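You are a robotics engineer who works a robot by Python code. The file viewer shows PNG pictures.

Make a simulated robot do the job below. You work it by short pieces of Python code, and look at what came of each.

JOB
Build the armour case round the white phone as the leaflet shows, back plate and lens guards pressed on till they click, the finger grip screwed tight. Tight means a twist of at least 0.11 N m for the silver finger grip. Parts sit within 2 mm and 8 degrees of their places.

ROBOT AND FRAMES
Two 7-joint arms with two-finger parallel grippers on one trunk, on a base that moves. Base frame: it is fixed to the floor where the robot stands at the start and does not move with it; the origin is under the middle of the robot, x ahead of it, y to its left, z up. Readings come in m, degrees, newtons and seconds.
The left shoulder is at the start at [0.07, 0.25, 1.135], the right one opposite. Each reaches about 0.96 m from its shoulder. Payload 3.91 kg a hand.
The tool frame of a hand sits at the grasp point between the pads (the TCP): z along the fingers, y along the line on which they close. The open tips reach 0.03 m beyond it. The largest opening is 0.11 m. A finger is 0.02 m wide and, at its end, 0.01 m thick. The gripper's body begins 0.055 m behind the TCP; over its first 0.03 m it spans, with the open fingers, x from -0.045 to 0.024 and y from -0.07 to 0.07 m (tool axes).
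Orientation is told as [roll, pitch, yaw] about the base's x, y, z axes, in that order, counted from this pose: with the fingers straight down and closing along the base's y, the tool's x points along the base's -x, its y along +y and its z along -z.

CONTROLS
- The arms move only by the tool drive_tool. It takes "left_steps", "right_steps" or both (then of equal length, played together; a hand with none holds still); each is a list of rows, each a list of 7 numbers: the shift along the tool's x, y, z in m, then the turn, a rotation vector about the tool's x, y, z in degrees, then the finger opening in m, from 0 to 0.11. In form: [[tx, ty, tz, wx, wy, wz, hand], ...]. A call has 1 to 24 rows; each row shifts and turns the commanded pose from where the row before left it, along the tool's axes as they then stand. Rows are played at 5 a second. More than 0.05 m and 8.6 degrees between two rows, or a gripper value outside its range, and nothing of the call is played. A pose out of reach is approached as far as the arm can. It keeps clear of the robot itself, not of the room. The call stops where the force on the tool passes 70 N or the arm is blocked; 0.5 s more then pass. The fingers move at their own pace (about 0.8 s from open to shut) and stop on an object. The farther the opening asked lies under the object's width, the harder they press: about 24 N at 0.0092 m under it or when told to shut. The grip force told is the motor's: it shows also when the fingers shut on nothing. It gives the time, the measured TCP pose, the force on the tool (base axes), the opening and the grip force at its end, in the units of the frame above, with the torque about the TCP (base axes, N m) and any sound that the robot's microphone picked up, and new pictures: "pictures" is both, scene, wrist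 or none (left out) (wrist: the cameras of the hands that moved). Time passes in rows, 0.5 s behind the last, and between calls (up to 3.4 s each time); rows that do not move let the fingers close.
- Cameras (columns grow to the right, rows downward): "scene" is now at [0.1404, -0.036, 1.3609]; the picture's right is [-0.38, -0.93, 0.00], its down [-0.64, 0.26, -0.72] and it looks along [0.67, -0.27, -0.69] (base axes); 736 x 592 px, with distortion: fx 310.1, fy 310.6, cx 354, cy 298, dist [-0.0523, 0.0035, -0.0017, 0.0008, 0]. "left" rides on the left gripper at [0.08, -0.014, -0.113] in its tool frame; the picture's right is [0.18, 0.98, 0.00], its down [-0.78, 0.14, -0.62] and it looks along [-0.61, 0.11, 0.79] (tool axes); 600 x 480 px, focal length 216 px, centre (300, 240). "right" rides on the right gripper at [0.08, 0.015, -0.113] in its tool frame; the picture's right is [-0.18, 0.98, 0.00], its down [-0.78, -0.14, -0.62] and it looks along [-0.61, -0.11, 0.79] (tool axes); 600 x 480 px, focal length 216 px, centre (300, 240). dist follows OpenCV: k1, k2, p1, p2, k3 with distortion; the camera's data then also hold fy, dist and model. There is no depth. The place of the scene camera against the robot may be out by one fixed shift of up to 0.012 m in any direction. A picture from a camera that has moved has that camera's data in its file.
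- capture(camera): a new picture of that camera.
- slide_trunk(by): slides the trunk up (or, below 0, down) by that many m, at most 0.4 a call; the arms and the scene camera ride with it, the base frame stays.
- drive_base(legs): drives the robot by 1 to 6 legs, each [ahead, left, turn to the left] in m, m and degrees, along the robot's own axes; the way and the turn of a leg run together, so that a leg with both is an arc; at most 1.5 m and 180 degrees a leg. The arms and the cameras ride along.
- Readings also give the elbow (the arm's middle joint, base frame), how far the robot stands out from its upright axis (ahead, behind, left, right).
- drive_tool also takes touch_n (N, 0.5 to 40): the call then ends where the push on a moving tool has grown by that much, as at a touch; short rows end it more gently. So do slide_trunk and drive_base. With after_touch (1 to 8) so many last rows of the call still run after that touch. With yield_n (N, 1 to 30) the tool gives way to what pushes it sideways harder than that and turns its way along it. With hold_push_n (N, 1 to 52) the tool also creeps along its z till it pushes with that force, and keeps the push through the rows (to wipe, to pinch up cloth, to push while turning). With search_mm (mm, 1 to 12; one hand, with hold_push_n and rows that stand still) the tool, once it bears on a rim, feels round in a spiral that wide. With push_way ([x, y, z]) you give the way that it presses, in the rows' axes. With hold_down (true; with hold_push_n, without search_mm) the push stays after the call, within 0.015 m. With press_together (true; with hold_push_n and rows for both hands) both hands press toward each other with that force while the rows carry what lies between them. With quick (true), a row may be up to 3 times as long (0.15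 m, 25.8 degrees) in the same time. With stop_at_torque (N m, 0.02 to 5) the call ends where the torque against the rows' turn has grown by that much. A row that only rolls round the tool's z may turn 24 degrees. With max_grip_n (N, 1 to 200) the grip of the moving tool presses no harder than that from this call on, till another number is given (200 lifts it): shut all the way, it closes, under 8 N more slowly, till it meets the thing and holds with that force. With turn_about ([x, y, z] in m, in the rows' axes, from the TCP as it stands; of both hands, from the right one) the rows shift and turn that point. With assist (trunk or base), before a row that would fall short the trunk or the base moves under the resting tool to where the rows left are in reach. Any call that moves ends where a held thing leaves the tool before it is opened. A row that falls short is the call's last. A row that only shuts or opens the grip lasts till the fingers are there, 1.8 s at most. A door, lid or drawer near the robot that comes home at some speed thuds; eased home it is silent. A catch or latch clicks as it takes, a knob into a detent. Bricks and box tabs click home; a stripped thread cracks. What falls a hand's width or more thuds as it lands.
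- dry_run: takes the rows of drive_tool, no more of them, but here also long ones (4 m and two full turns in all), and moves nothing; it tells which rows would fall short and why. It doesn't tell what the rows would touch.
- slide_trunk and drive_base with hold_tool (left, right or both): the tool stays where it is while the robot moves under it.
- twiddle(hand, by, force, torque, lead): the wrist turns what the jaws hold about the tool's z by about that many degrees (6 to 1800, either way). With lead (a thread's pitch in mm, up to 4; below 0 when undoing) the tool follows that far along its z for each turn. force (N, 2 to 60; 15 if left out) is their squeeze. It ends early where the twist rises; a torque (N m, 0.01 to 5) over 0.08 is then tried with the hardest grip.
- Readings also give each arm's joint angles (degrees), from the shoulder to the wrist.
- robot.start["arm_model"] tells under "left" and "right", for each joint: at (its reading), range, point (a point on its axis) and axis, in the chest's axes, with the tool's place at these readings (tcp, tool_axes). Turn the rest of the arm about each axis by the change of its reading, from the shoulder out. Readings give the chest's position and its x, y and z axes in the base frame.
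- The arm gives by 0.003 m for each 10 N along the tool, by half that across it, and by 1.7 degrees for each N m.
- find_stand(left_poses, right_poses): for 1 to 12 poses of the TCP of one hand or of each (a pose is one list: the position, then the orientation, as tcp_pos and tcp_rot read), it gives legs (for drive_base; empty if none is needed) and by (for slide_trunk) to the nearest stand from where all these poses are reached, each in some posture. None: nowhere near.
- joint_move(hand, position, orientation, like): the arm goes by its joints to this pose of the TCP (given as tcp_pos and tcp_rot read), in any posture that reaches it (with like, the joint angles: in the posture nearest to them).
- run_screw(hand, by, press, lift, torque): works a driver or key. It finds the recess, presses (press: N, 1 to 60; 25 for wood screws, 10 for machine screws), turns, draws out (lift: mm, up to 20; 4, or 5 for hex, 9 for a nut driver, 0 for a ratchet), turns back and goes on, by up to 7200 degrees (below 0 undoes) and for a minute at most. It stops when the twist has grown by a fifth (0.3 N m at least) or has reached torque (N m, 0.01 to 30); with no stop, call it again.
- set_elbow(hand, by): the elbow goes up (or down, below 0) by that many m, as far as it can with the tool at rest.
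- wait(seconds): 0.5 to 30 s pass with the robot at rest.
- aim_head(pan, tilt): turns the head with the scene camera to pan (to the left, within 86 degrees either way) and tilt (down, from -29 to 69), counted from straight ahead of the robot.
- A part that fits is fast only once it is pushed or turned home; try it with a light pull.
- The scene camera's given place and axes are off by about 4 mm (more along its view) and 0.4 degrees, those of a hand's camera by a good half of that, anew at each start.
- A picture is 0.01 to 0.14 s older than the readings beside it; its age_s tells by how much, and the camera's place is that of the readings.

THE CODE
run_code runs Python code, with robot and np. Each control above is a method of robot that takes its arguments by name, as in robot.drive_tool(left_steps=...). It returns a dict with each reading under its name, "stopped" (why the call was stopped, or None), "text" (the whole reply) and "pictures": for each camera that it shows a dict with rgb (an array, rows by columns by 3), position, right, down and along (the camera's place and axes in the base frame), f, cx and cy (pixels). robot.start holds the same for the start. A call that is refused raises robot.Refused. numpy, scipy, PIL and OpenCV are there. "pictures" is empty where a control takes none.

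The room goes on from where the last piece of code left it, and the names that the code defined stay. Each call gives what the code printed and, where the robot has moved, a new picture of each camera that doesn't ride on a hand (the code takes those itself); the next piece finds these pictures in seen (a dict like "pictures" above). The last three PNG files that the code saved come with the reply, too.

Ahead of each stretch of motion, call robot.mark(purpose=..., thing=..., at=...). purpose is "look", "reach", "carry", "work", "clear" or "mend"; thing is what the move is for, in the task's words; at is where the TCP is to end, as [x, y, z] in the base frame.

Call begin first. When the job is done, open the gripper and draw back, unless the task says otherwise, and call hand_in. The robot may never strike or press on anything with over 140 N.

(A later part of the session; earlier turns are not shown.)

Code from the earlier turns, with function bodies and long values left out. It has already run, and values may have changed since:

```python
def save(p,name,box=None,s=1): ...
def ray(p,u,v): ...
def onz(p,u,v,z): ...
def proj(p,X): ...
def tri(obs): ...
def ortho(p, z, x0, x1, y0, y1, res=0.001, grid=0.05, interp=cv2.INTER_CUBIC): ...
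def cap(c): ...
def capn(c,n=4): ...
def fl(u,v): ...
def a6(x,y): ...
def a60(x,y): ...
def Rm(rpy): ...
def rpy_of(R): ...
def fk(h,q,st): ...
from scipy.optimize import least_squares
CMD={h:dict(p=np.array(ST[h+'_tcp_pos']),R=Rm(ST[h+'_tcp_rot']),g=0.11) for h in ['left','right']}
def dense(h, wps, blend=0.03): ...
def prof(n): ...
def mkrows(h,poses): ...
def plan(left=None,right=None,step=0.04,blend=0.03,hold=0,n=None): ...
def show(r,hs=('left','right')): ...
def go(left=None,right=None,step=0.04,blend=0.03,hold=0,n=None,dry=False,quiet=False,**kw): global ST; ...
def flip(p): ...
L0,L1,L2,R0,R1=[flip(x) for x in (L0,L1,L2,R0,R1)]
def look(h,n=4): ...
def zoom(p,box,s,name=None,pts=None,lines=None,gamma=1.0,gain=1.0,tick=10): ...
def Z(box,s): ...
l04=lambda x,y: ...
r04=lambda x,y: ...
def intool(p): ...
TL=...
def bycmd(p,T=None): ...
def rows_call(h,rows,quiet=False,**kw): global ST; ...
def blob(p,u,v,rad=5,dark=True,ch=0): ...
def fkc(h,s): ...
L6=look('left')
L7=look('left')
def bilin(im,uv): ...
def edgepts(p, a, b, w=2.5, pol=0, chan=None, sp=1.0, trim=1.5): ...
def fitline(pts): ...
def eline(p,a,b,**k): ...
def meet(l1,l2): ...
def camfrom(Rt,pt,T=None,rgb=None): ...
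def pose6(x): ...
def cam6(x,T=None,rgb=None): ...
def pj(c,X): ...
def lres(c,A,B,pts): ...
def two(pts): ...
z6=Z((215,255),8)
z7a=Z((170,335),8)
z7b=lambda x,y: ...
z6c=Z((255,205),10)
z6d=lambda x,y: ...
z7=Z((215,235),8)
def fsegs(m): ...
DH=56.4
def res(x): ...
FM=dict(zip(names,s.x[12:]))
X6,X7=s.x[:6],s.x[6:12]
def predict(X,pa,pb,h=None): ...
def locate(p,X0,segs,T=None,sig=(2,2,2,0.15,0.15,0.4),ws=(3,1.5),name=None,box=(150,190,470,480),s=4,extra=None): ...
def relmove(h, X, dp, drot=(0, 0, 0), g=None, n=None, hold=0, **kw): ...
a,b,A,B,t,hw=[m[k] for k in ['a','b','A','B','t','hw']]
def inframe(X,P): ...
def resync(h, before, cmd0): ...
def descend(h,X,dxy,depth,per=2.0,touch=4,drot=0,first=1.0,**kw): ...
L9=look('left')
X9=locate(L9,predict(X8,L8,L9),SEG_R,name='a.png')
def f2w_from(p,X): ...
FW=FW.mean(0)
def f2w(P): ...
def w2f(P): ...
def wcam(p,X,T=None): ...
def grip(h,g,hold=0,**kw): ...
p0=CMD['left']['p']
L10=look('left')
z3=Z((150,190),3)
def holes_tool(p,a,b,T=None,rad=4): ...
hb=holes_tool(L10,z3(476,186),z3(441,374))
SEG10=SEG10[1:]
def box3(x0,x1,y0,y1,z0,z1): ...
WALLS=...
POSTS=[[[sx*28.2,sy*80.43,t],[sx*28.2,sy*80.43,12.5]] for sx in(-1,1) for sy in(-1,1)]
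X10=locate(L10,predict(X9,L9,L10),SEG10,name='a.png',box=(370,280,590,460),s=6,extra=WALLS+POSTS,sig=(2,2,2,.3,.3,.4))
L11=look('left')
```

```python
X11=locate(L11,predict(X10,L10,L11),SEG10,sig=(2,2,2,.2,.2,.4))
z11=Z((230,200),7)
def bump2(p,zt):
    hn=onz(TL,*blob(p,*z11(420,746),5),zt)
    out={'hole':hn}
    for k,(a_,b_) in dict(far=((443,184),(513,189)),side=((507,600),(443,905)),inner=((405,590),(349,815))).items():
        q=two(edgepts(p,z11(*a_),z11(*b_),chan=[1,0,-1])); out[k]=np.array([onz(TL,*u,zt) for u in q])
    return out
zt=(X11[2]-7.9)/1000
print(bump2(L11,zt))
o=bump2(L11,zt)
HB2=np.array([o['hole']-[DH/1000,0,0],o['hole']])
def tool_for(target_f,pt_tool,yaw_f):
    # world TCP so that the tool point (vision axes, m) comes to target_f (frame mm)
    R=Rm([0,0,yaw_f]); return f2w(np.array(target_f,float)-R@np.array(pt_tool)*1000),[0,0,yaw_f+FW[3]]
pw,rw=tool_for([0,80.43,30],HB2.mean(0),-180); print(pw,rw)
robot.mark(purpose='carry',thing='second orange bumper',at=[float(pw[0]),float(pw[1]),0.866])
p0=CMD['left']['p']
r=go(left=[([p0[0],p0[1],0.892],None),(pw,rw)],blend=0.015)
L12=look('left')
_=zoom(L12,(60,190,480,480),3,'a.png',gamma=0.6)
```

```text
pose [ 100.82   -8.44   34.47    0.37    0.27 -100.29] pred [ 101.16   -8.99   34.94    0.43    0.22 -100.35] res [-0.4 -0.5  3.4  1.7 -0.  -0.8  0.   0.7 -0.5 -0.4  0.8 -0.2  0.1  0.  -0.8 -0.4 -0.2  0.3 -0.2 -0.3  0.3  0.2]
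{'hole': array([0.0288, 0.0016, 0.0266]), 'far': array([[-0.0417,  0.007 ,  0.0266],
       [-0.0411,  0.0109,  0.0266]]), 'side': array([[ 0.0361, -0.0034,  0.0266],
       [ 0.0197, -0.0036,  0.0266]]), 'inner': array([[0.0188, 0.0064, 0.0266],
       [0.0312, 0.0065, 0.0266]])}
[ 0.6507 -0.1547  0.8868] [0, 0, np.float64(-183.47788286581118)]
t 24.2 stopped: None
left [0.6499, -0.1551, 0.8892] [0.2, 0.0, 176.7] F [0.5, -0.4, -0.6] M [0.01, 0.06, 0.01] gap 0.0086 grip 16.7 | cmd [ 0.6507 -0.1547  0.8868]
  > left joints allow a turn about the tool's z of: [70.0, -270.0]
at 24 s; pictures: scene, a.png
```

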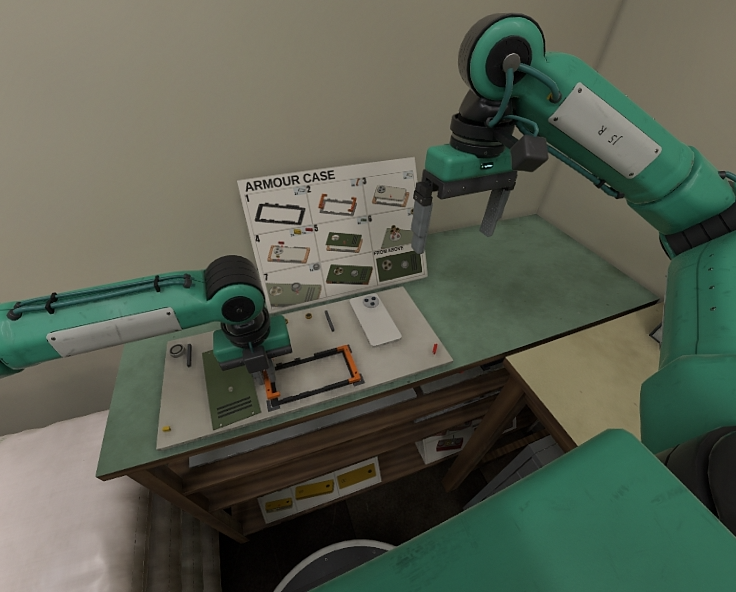

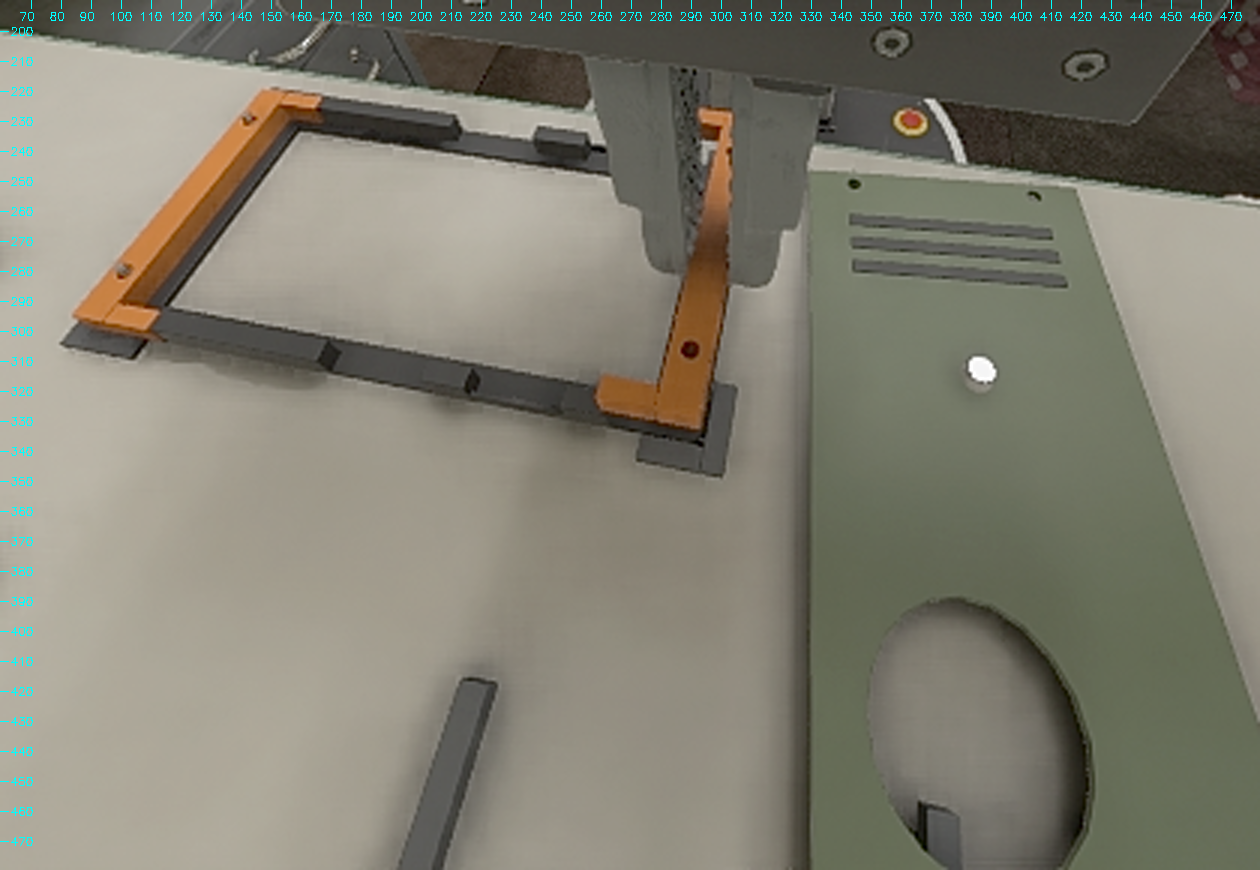

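```python
def measure(p,c,A,B,kw,w):
    a_,b_=pj(c,[A,B]); kw=dict(kw); kw.pop('sig',None)
    if 'bright' in kw:
        q=pj(c,np.array(A)+np.array(kw.pop('bright')))[0]; t_=b_-a_; kw['pol']=np.sign((q-a_)@np.array([-t_[1],t_[0]]))
    if np.linalg.norm(b_-a_)<9: kw.setdefault('trim',0.8); kw.setdefault('sp',0.5)
    e=edgepts(p,a_,b_,w=w,**kw)
    return e[(e[:,0]>3)&(e[:,0]<596)&(e[:,1]>3)&(e[:,1]<476)]
def ev(sg,m): return eval(sg[0],{'np':np},m)
def bundle(views,M0,free,ws=(2.5,1.5),prior=None,verbose=True):
    # views: list of dict(p,X,segs=[(expr,kw)],pts=[(expr,uv,sig)],T,sig)
    M=dict(M0); Xs=[np.array(v['X'],float) for v in views]
    for w in ws:
        obs=[]
        for i,v in enumerate(views):
            c=cam6(Xs[i],v.get('T'))
            for sg in v.get('segs',[]):
                A_,B_=ev(sg,M); e=measure(v['p'],c,A_,B_,sg[1],w)
                if len(e)>=4: obs.append((i,(compile(sg[0],'s','eval'),),two(e),sg[1].get('sig',0.12+1.0/len(e)),sg[0]))
        def f(x):
            m_=dict(M,**dict(zip(free,x[6*len(views):]))); cs=[cam6(x[6*i:6*i+6],v.get('T')) for i,v in enumerate(views)]
            o=[lres(cs[i],*ev(sg,m_),q)/s_ for i,sg,q,s_,_ in obs]
            for i,v in enumerate(views):
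                for pt in v.get('pts',[]): o.append((pj(cs[i],ev(pt,m_))[0]-pt[1])/pt[2])
            for i,v in enumerate(views): o.append((x[6*i:6*i+6]-v['X'])/np.array(v.get('sig',(2,2,2,.2,.2,.4))))
            o.append([(m_[k]-M0[k])/free[k] for k in free])
            return np.concatenate(o)
        so=least_squares(f,np.r_[np.concatenate(Xs),[M[k] for k in free]],loss='soft_l1')
        Xs=[so.x[6*i:6*i+6] for i in range(len(views))]; M.update(zip(free,so.x[6*len(views):]))
    if verbose:
        for X,v in zip(Xs,views): print(np.round(X,2),'was',np.round(v['X'],2))
        sd=np.sqrt(np.diag(np.linalg.pinv(so.jac.T@so.jac)))[6*len(views):]
        print({k:(round(float(M[k]),2),round(float(s_),2)) for k,s_ in zip(free,sd)})
        for j,o in enumerate(obs):
            if np.abs(so.fun[2*j:2*j+2]).max()>2.5: print('  big',o[0],o[4],np.round(so.fun[2*j:2*j+2]*o[3],2))
        npt=sum(len(v.get('pts',[])) for v in views)
        if npt: print('pts',np.round(so.fun[2*len(obs):2*len(obs)+2*npt],1))
    return Xs,M
def draw(v,X,M,name,box,s,extra=None,gamma=0.6):
    c=cam6(X,v.get('T')); return zoom(v['p'],box,s,name,lines=[pj(c,list(ev(sg,M))) for sg in v.get('segs',[])]+[(pj(c,e),(255,0,255)) for e in (extra or [])],gamma=gamma)
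def S(e,br=None,**k):
    if br is not None: k['bright']=br
    return (e,k)
PX,NX,PY,NY=[1,0,0],[-1,0,0],[0,1,0],[0,-1,0]
S6=[S('[a,-60,0],[a,-10,0]',NX),S('[a,16,0],[a,70,0]',NX),S('[-a,-60,0],[-a,-12,0]',PX),S('[-a,30,0],[-a,70,0]',PX),S('[-31,b,t],[31,b,t]',NY),S('[-20,B,0],[20,B,0]',PY),
    S('[A,-55,hw],[A,-15,hw]',PX),S('[-A,-55,hw],[-A,-15,hw]',NX),S('[-A,45,hw],[-A,62,hw]',NX),S('[A,51,hw],[A,62,hw]',PX)]
S7=[S('[a,-68,0],[a,30,0]',NX),S('[-a,-68,0],[-a,25,0]',PX),S('[-31,-b,0],[31,-b,0]',PY),S('[A,-55,hw],[A,-15,hw]',PX),S('[-A,-55,hw],[-A,-15,hw]',NX),S('[A,-11,t],[A,11,t]',PX),S('[-A,-11,t],[-A,11,t]',NX)]
S10=[S('[a,-10,t],[a,10,t]',NX),S('[a,27,t],[a,48,t]',NX),S('[-a,-60,0],[-a,68,0]',PX),S('[-30,b,t],[30,b,t]',NY),S('[-20,B,t],[20,B,t]',PY),S('[-A,-58,hw],[-A,-15,hw]',NX),S('[A,-55,0],[A,65,0]',PX),S('[-A,-11,t],[-A,11,t]',NX),S('[-A,45,hw],[-A,62,hw]',NX),
     S('[kx,72,0],[kx,91,0]',PX),S('[28,ky,kh],[47,ky,kh]',PY),S('[kx2,87,kh],[kx2,91.5,kh]',NX),S('[43.5,ky2,kh],[48,ky2,kh]',NY),S('[-28,ky3,kh],[-47,ky3,kh]',PY)]
S12=[S('[-a,-68,0],[-a,30,0]',PX),S('[a,-62,t],[a,50,t]',NX),S('[-31,-b,0],[29,-b,0]',PY),S('[A,-60,0],[A,55,0]',PX),S('[-A,-58,hw],[-A,-15,hw]',NX),S('[-A,15,hw],[-A,31,hw]',NX),
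     S('[kx,72,0],[kx,91,0]',PX),S('[28,ky,kh],[47,ky,kh]',PY),S('[kx2,87,kh],[kx2,91.5,kh]',NX),S('[43.5,ky2,kh],[48,ky2,kh]',NY)]
P6=[('[A,f1,hw]',z6c(138,387),.4),('[-A,f1,hw]',z6d(708,219),.4),('[A,f3,hw]',z6(326,203),.4),('[A,f4,hw]',z6(246,421),.4),('[A,f5,hw]',z6(207,543),.4),('[-A,n3,hw]',z6(1114,394),.4),('[-A,n4,hw]',z6(1112,519),.4),('[-A,f5,hw]',z6(1102,724),.4),
   ('[28.2,py,hp]',z6(279,776),.4),('[-28.2,py,hp]',z6(930,915),.4)]
P7=[('[A,f1,hw]',z7a(429,132),.4),('[A,-f1,hw]',z7a(273,542),.4),('[A,f3,hw]',z7a(203,740),.4),('[-A,f1,hw]',z7b(902,349),.4),('[-A,-f1,hw]',z7b(879,824),.4),('[28.2,-py,hp]',z7(431,282),.4),('[-28.2,-py,hp]',z7(957,364),.4)]
z10=Z((470,290),8); z10a=Z((370,280),6)
P10=[('[-28.2,py,hp]',z10(651,1083),.3),('[28.2,py,hp]',z10a(456,873),.3),('[-A,-f1,hw]',z10(252,126),.4),('[-A,n3,hw]',z10(371,324),.4),('[-A,n4,hw]',z10(474,494),.4),('[-A,f5,hw]',z10(626,751),.4)]
M=dict({k:float(v) for k,v in FM.items()},kx=48.6,ky=92,kh=2,kx2=26.8,ky2=70,ky3=92)
X12=predict(X11,L11,L12); print(X12)
Xr=np.r_[w2f(L12['st']['left_tcp_pos']),0.3,0,180.2]; print(Xr)
X12=np.r_[(X12[:3]+Xr[:3])/2,X12[3:5],180.1]
V=[dict(p=L6,X=X6,segs=S6,pts=P6),dict(p=L7,X=X7,segs=S7,pts=P7),dict(p=L10,X=X10,segs=S10,pts=P10),dict(p=L11,X=X11,segs=S10[:-1]),dict(p=L12,X=X12,segs=S12,sig=(3,3,3,.5,.5,.5))]
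Xs,M=bundle(V,M,dict(a=1,b=1,A=1,B=1,t=.5,hw=1,py=1,hp=1,f1=1,f3=1,f4=1,f5=1,n3=1,n4=1,kx=2,ky=2,kh=1,kx2=2,ky2=2,ky3=2),ws=(4,2,1.5))
X12=Xs[4]
_=draw(V[4],X12,M,'a.png',(70,205,330,360),5,extra=WALLS+POSTS)
o=bump2(L12,(Xs[3][2]-7.9)/1000); print(o)
```

```text
[  0.4761  81.4463  59.3995  -0.1043   0.3462 179.9842]
[ -1.3193  81.5644  59.0066   0.3      0.     180.2   ]
[  3.12  24.6   64.79   0.37   0.07 -89.39] was [  3.14  24.46  64.29   0.38   0.06 -89.41]
[ -0.34 -73.54  60.54   0.35   0.08 -89.4 ] was [ -0.34 -73.53  60.12   0.36   0.03 -89.41]
[ 106.05   -7.41   52.72    0.36    0.01 -100.2 ] was [ 105.74   -7.76   52.27    0.41    0.12 -100.29]
[ 100.99   -8.42   34.58    0.23    0.29 -100.31] was [ 100.82   -8.44   34.47    0.37    0.27 -100.29]
[  2.19  83.13  59.82   0.12   0.21 180.  ] was [ -0.42  81.51  59.2   -0.1    0.35 180.1 ]
{'a': (33.31, 0.1), 'b': (71.46, 0.22), 'A': (42.25, 0.12), 'B': (85.44, 0.25), 't': (2.09, 0.13), 'hw': (10.44, 0.12), 'py': (80.78, 0.25), 'hp': (13.11, 0.22), 'f1': (-14.25, 0.1), 'f3': (25.79, 0.2), 'f4': (50.44, 0.34), 'f5': (62.24, 0.25), 'n3': (31.61, 0.24), 'n4': (44.61, 0.27), 'kx': (48.72, 0.15), 'ky': (92.32, 0.28), 'kh': (1.89, 0.73), 'kx2': (26.76, 0.36), 'ky2': (70.03, 0.23), 'ky3': (92.66, 0.28)}
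pts [-1.3 -0.2  1.   0.1 -0.7 -0.9  0.  -0.  -0.9 -0.7  0.7 -0.4 -0.1  1.2  0.8 -1.  -1.   0.7 -0.1  1.4 -1.2 -0.1  0.2 -0.2 -0.9 -0.1 -0.5  0.1 -0.   0.1  0.4
 -1.8  1.4  0.   0.1 -0.5 -0.6 -0.7  1.3  0.1  0.8 -0.  -0.2 -0.7  0.7  0.5]
{'hole': array([0.0286, 0.0016, 0.0267]), 'far': array([[-0.0418,  0.007 ,  0.0267],
       [-0.0419,  0.011 ,  0.0267]]), 'side': array([[ 0.0197, -0.0038,  0.0267],
       [ 0.036 , -0.0038,  0.0267]]), 'inner': array([[0.0312, 0.0063, 0.0267],
       [0.0187, 0.0063, 0.0267]])}
at 24 s; pictures: a.png
```

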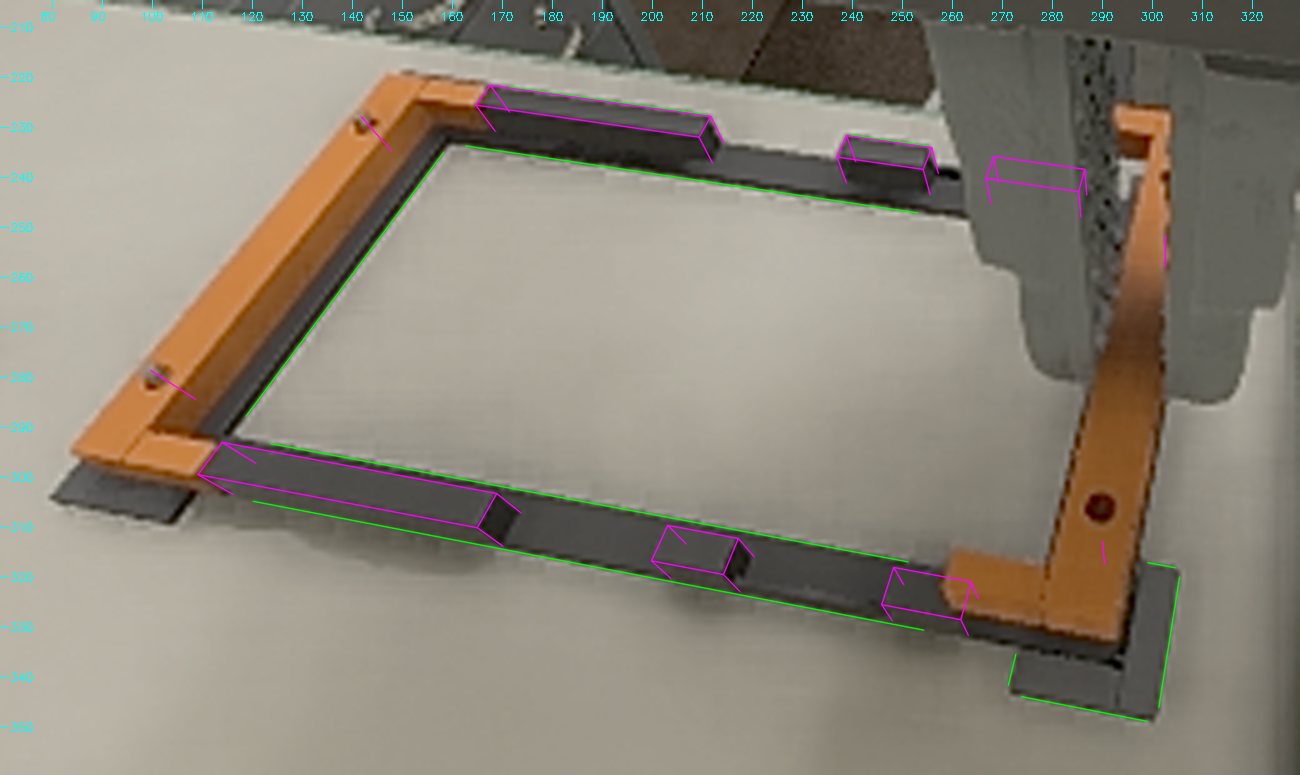

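```python
def walls(M):
    A,t,hw=M['A'],M['t'],M['hw']
    W=sum([box3(36.75,A,y0,y1,t,hw) for y0,y1 in[(-M['f5'],M['f1']),(-M['f1'],M['f3']),(M['f4'],M['f5'])]]+[box3(-A,-36.75,y0,y1,t,hw) for y0,y1 in[(-M['f5'],M['f1']),(-M['f1'],M['n3']),(M['n4'],M['f5'])]],[])
    return W+[[[sx*28.2,sy*M['py'],t],[sx*28.2,sy*M['py'],M['hp']]] for sx in(-1,1) for sy in(-1,1)]
i1=zoom(L12,(155,295,315,355),9,gamma=0.55); i2=draw(V[4],X12,M,None,(155,295,315,355),9,extra=walls(M),gamma=0.55)
save(np.vstack([i1,i2]),'a.png')
i1=zoom(L12,(195,215,315,260),10,gamma=0.55); i2=draw(V[4],X12,M,None,(195,215,315,260),10,extra=walls(M),gamma=0.55)
save(np.vstack([i1,i2]),'b.png')
```

```text
at 24 s; pictures: a.png, b.png
```

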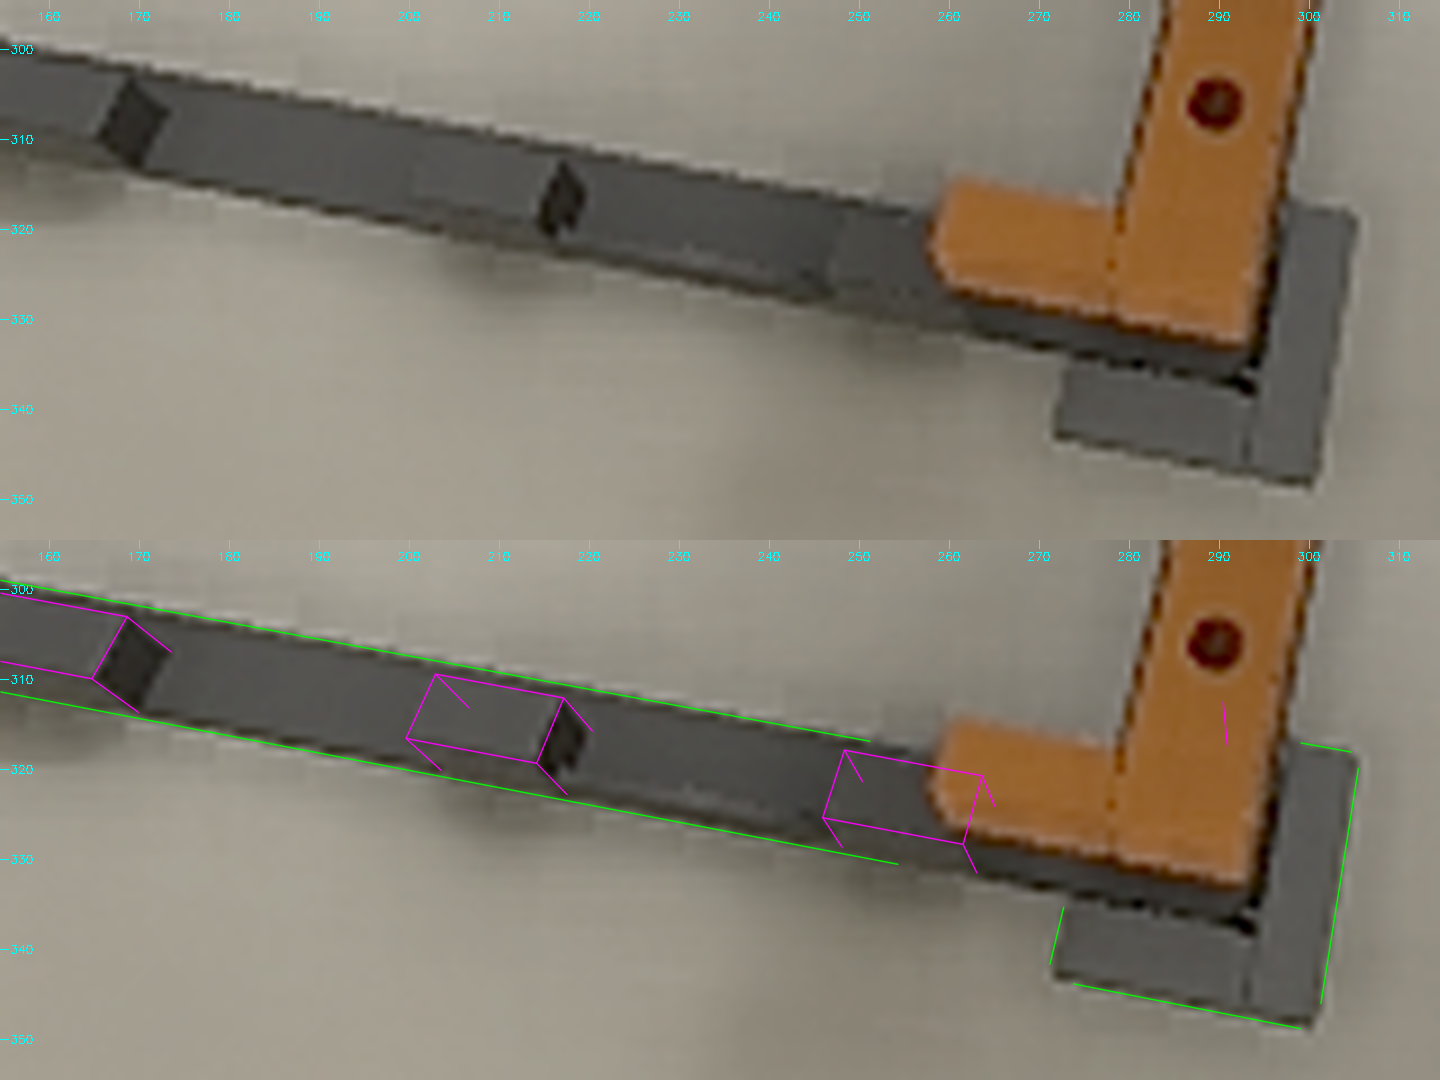

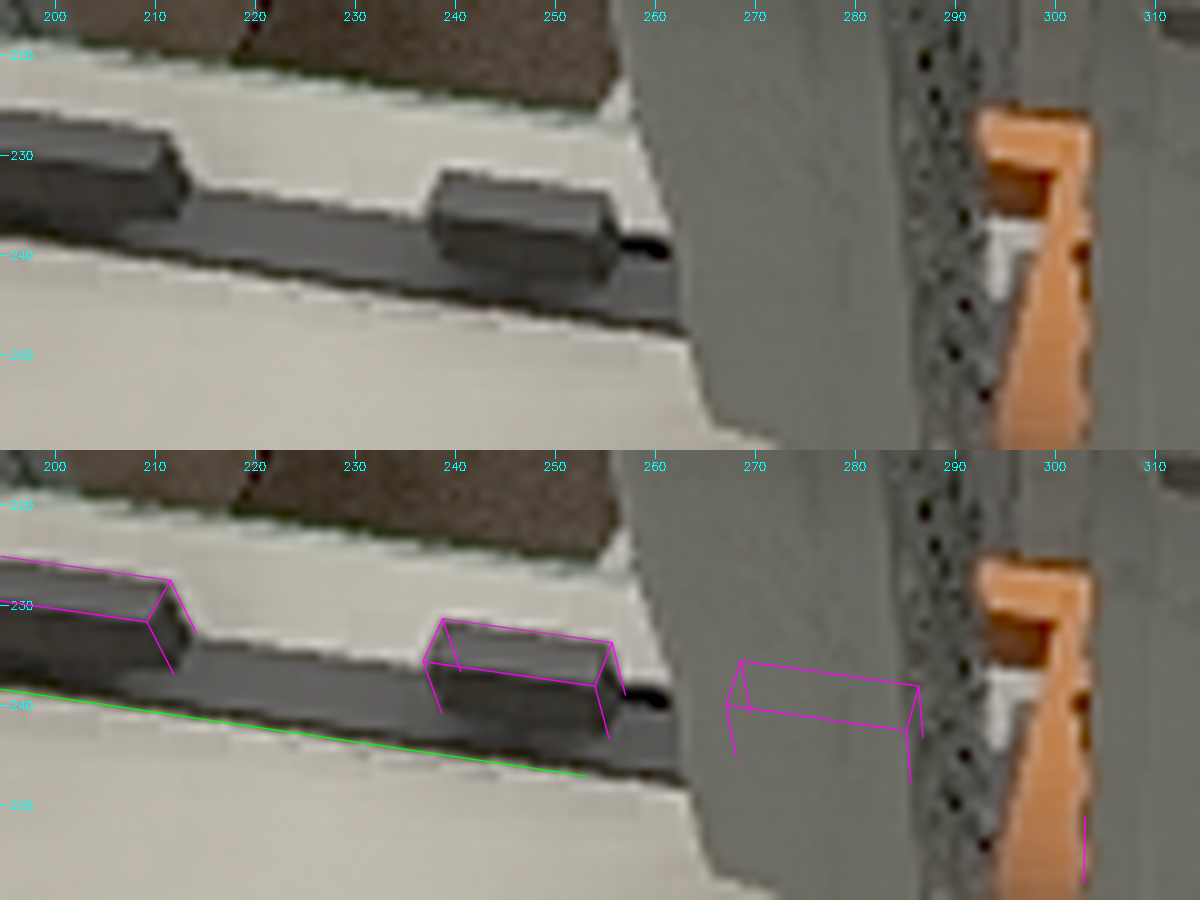

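```python
HB2=np.array([[0.0286-DH/1000,0.0015,0.0267],[0.0286,0.0015,0.0267]])
print(onz(TL,304.2,240.2,0.0267))
c_=inframe(X12,HB2).mean(0); print(c_)
r=relmove('left',X12,[0-c_[0],M['py']-c_[1],23.3-c_[2]],n=3)
L13=look('left')
def loc(p,X0,segs,name=None,box=(70,205,330,360),s=5,T=None,ws=(3,1.5),pts=[],sig=(2,2,2,.15,.15,.4),extra=None,gamma=0.6):
    v=dict(p=p,X=np.array(X0),segs=segs,T=T,pts=pts,sig=sig); Xs,_=bundle([v],M,{},ws=ws)
    if name: draw(v,Xs[0],M,name,box,s,extra=walls(M) if extra is None else extra,gamma=gamma)
    return Xs[0]
X13=loc(L13,predict(X12,L12,L13),S12,'a.png')
print(inframe(X13,HB2),inframe(X13,HB2).mean(0))
```

```text
[-0.0277  0.0011  0.0267]
[ 2.6867 81.573  33.127 ]
t 25.3 stopped: None
left [0.6477, -0.1555, 0.8785] [0.1, 0.0, 176.8] F [0.1, 0.8, 0.6] M [0.0, 0.02, -0.01] gap 0.0086 grip 16.9 | cmd [ 0.6479 -0.1553  0.8769]
  > left joints allow a turn about the tool's z of: [70.0, -270.0]
[   0.47   82.15   49.08    0.17    0.06 -179.91] was [  -0.79   83.92   47.9     0.12    0.06 -179.91]
{}
[[-27.3039  80.5329  22.3527]
 [ 29.096   80.6168  22.4132]] [ 0.8961 80.5748 22.383 ]
at 25 s; pictures: scene, a.png
```

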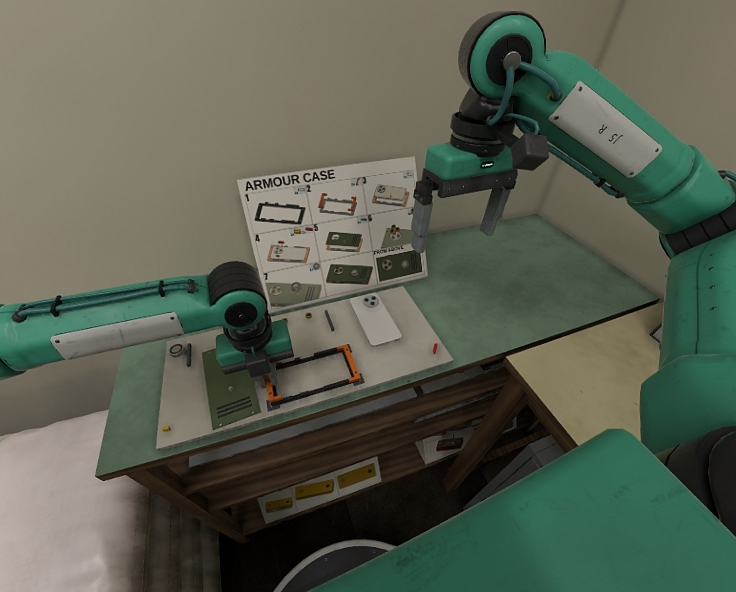

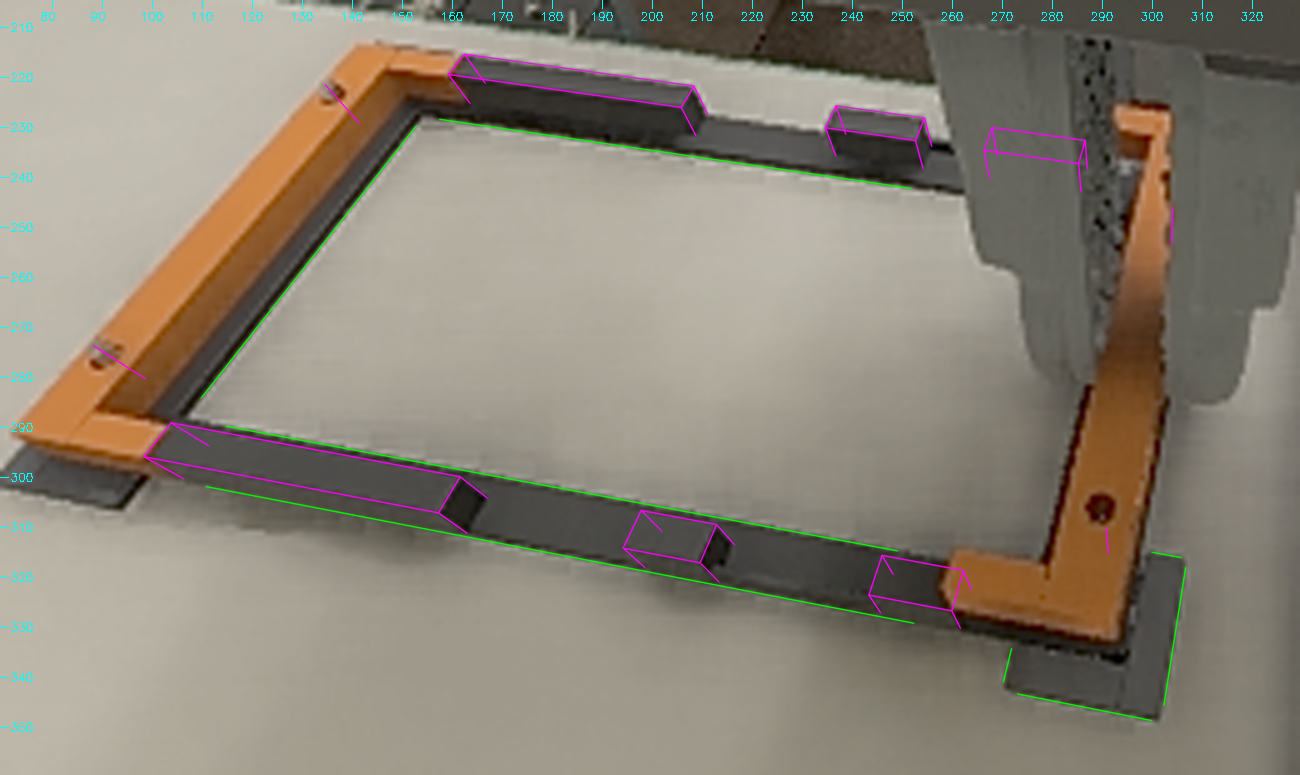

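```python
r=descend('left',X13,[-0.9,0.1],14.5,per=1.5,touch=4,first=0.2)
L14=look('left')
def pred2(X,pa,pb):
    R,p=pose6(X); A_,B_=pa['cmd']['R'],pb['cmd']['R']
    Xc=np.r_[(p+R@A_.T@(pb['cmd']['p']-pa['cmd']['p']))*1000,rpy_of(R@A_.T@B_)]; Xf=predict(X,pa,pb)
    h=pa['hand']; Xr=(p+R@Rm(pa['st'][h+'_tcp_rot']).T@(np.array(pb['st'][h+'_tcp_pos'])-pa['st'][h+'_tcp_pos']))*1000
    return np.r_[(Xc[:3]+Xf[:3]+Xr)/3,Xf[3:]]
X14=loc(L14,pred2(X13,L13,L14),S12,'a.png',box=(60,195,330,360))
print(inframe(X14,HB2),inframe(X14,HB2).mean(0))
_=zoom(L14,(230,200,370,360),6,'b.png',gamma=0.7)
```

```text
t 28.1 stopped: stopped in row 11 (left hand): the force on the tool changed by as much as was asked; the commanded pose now lies on the row's line, as far along as the tool got
left [0.6478, -0.1549, 0.8667] [0.1, 0.0, 176.8] F [0.2, 0.8, 0.2] M [-0.01, 0.01, -0.01] gap 0.0086 grip 16.4 | cmd [ 0.6479 -0.1553  0.8769]
  > left joints allow a turn about the tool's z of: [70.0, -270.0]
  > stopped in row 11 (left hand): the force on the tool changed by as much as was asked; the commanded pose now lies on the row's line, as far along as the tool got
[   0.04   83.35   37.69    0.31    0.38 -179.74] was [   0.16   82.67   37.74    0.26    0.18 -179.89]
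{}
[[-27.58    81.5763  10.8179]
 [ 28.8182  81.8279  11.188 ]] [ 0.6191 81.7021 11.0029]
at 28 s; pictures: scene, a.png, b.png
```

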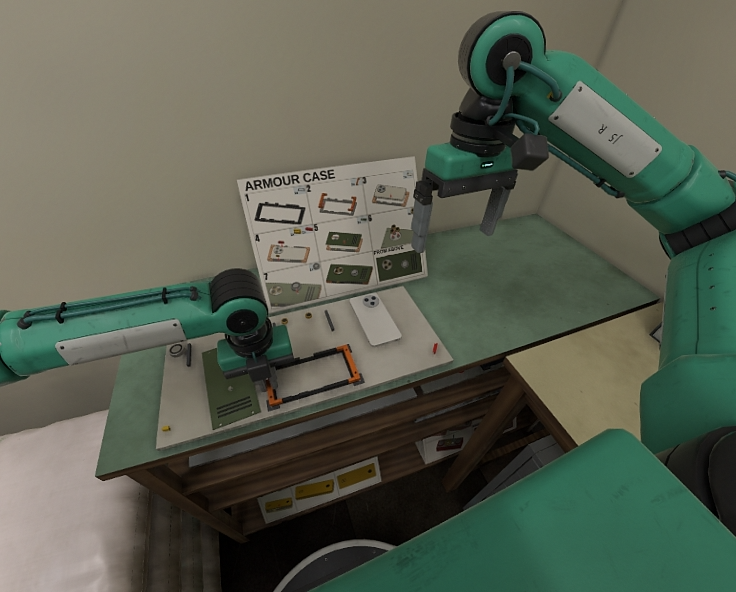

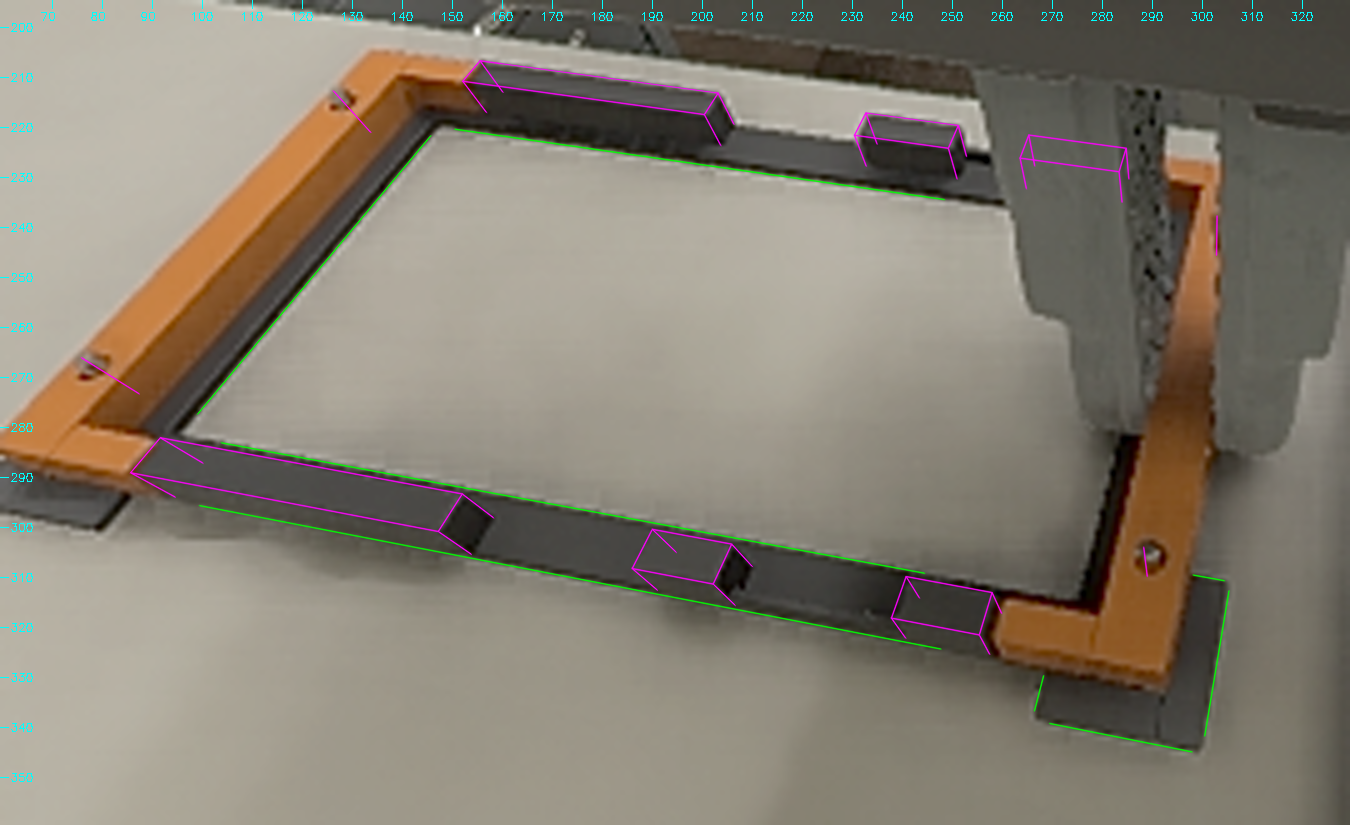

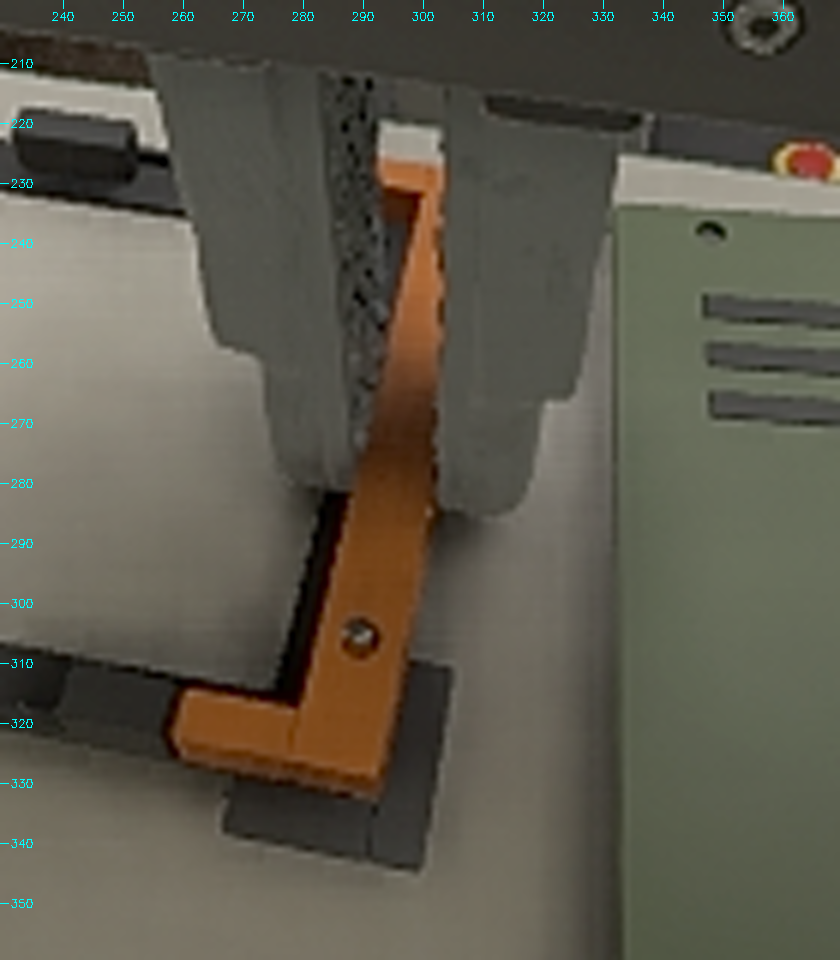

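```python
o1=ortho(L1,0.838,0.60,0.84,-0.53,-0.35,0.0004,0.02); o2=ortho(R1,0.838,0.60,0.84,-0.53,-0.35,0.0004,0.02); o3=ortho(wcam(L7,X7),0.8382,0.60,0.84,-0.53,-0.35,0.0004,0.02)
save(np.hstack([o1,o2,o3]),'a.png')
print(CMD['left'])
p0=CMD['left']['p']
go(left=[([p0[0],p0[1],0.9],None,0.02),([0.735,-0.41,0.89],[0,0,-183],0.1)],dry=True)
```

```text
{'p': array([ 0.647 , -0.1552,  0.8658]), 'R': array([[ 0.9982, -0.0607,  0.    ],
       [-0.0607, -0.9982,  0.    ],
       [ 0.    ,  0.    , -1.    ]]), 'g': np.float64(0.0)}
10 every row is in reach
at 28 s; pictures: scene, a.png
```

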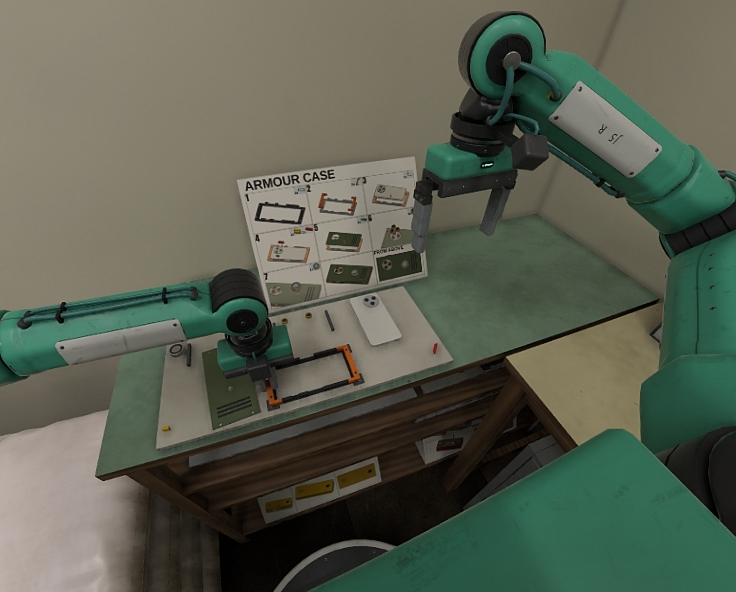

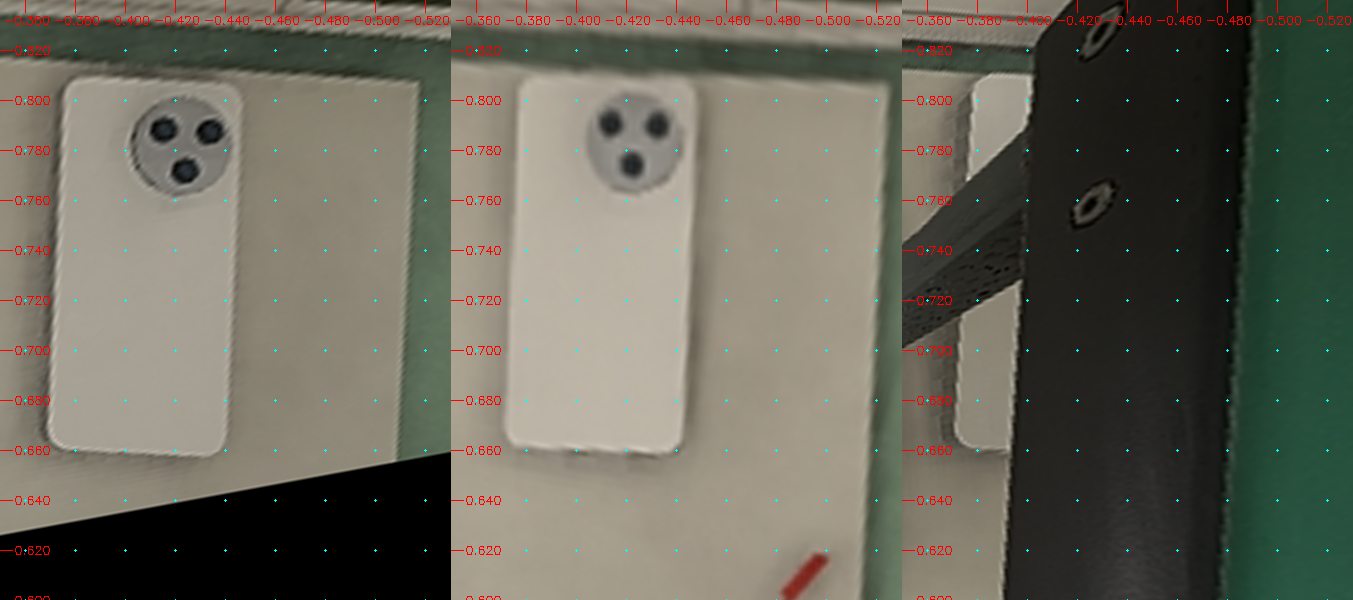

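```python
robot.mark(purpose='clear',thing='second orange bumper',at=[0.647,-0.155,0.89])
grip('left',0.022,quiet=True)
robot.mark(purpose='reach',thing='white phone',at=[0.7345,-0.4095,0.864])
p0=CMD['left']['p']
r=go(left=[([p0[0],p0[1],0.897],None,0.024),([0.7345,-0.4095,0.888],[0,0,-182.5],0.094)],blend=0.015)
L15=look('left')
_=zoom(L15,(0,150,600,480),2.3,'a.png',gamma=0.8,tick=20)
```

```text
t 31.1 stopped: None
left [0.7357, -0.4103, 0.892] [-0.1, 0.1, 177.7] F [0.3, -0.1, -0.1] M [0.0, 0.01, -0.02] gap 0.0937 grip 0.2 | cmd [ 0.7345 -0.4095  0.888 ]
  > left joints allow a turn about the tool's z of: [60.0, -280.0]
at 31 s; pictures: scene, a.png
```

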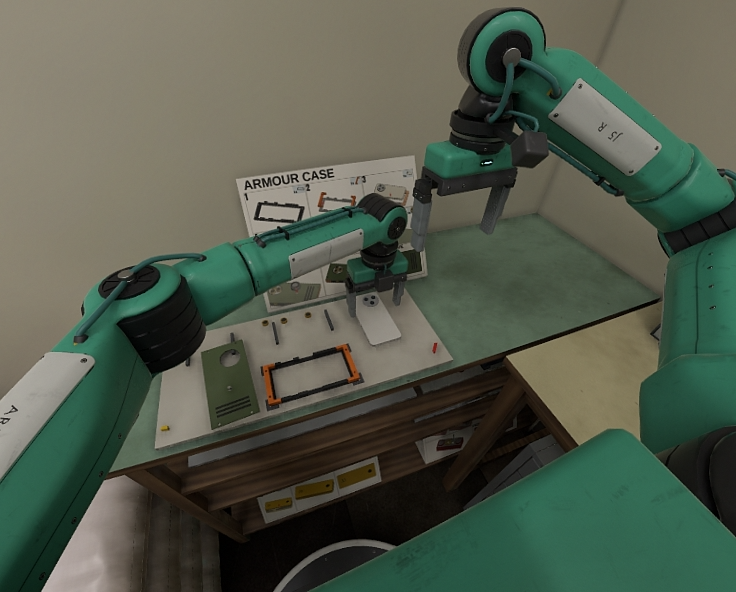

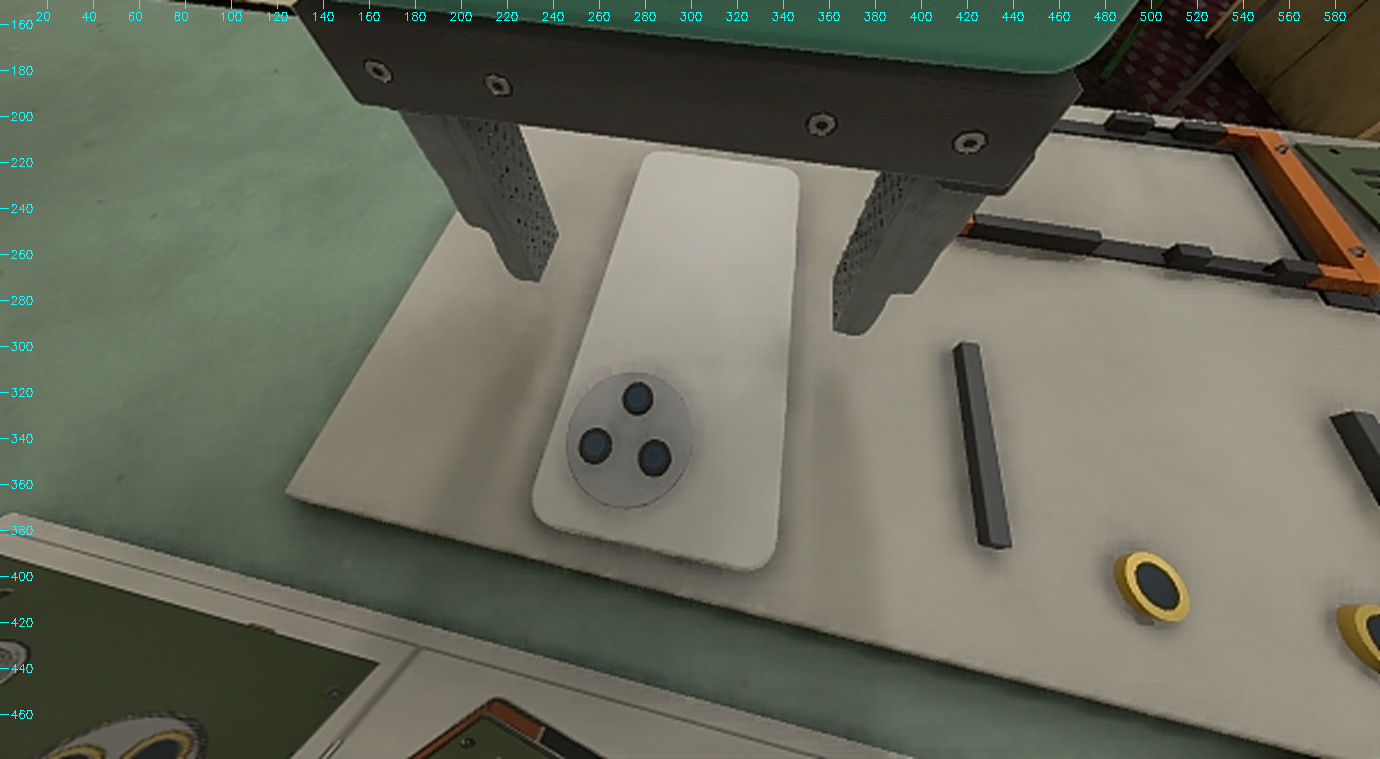

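```python
z23=Z((0,150),2.3)
S15=[S('[-a,0,0],[-a,68,0]',PX),S('[a,-10,t],[a,10,t]',NX),S('[A,-55,0],[A,62,0]',PX),S('[-30,b,0],[25,b,0]',NY),S('[36.75,-58,hw],[36.75,-16,hw]',NX)]
X15=loc(L15,pred2(X14,L14,L15),S15,'a.png',box=(410,185,600,300),s=6,sig=(3,3,2,.3,.3,.4),pts=[('[28.2,py,hp]',z23(1362,249),.8),('[-28.2,py,hp]',z23(1286,146),.8)])
def rect_in_tool(p,segs,zt,T=None,**k):
    T=T or TL; out={}
    for n_,(a_,b_) in segs.items():
        e=edgepts(p,a_,b_,**k); q=two(e); out[n_]=np.array([onz(T,*u,zt) for u in q])[:,:2]*1000
        d=out[n_][1]-out[n_][0]; print(n_,len(e),out[n_].mean(0),(np.degrees(np.arctan2(d[1],d[0]))+45)%90-45)
    return out
sg=dict(l=(z23(540,475),z23(640,170)),far=(z23(665,152),z23(780,166)),r=(z23(799,190),z23(778,535)),near=(z23(740,569),z23(560,530)))
o=rect_in_tool(L15,sg,(X15[2]-8)/1000,pol=1)
_=zoom(L15,(220,295,350,410),8,'b.png',gamma=0.8)
```

```text
[ 102.72 -165.15   61.51   -0.02    0.36 -178.98] was [ 103.69 -166.1    62.95   -0.02    0.35 -179.  ]
{}
  big 0 [a,-10,t],[a,10,t] [ 0.65 -0.16]
pts [-8.7 -1.6 -7.6 -0.8]
l 137 [ 6.3625 35.2429] 0.39768828060032746
far 48 [-78.9235  -1.0888] 0.4715413707504865
r 148 [  7.8132 -36.4266] 0.31921811660200206
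near 78 [71.8746 -1.7098] -0.37613434878835506
at 31 s; pictures: a.png, b.png
```

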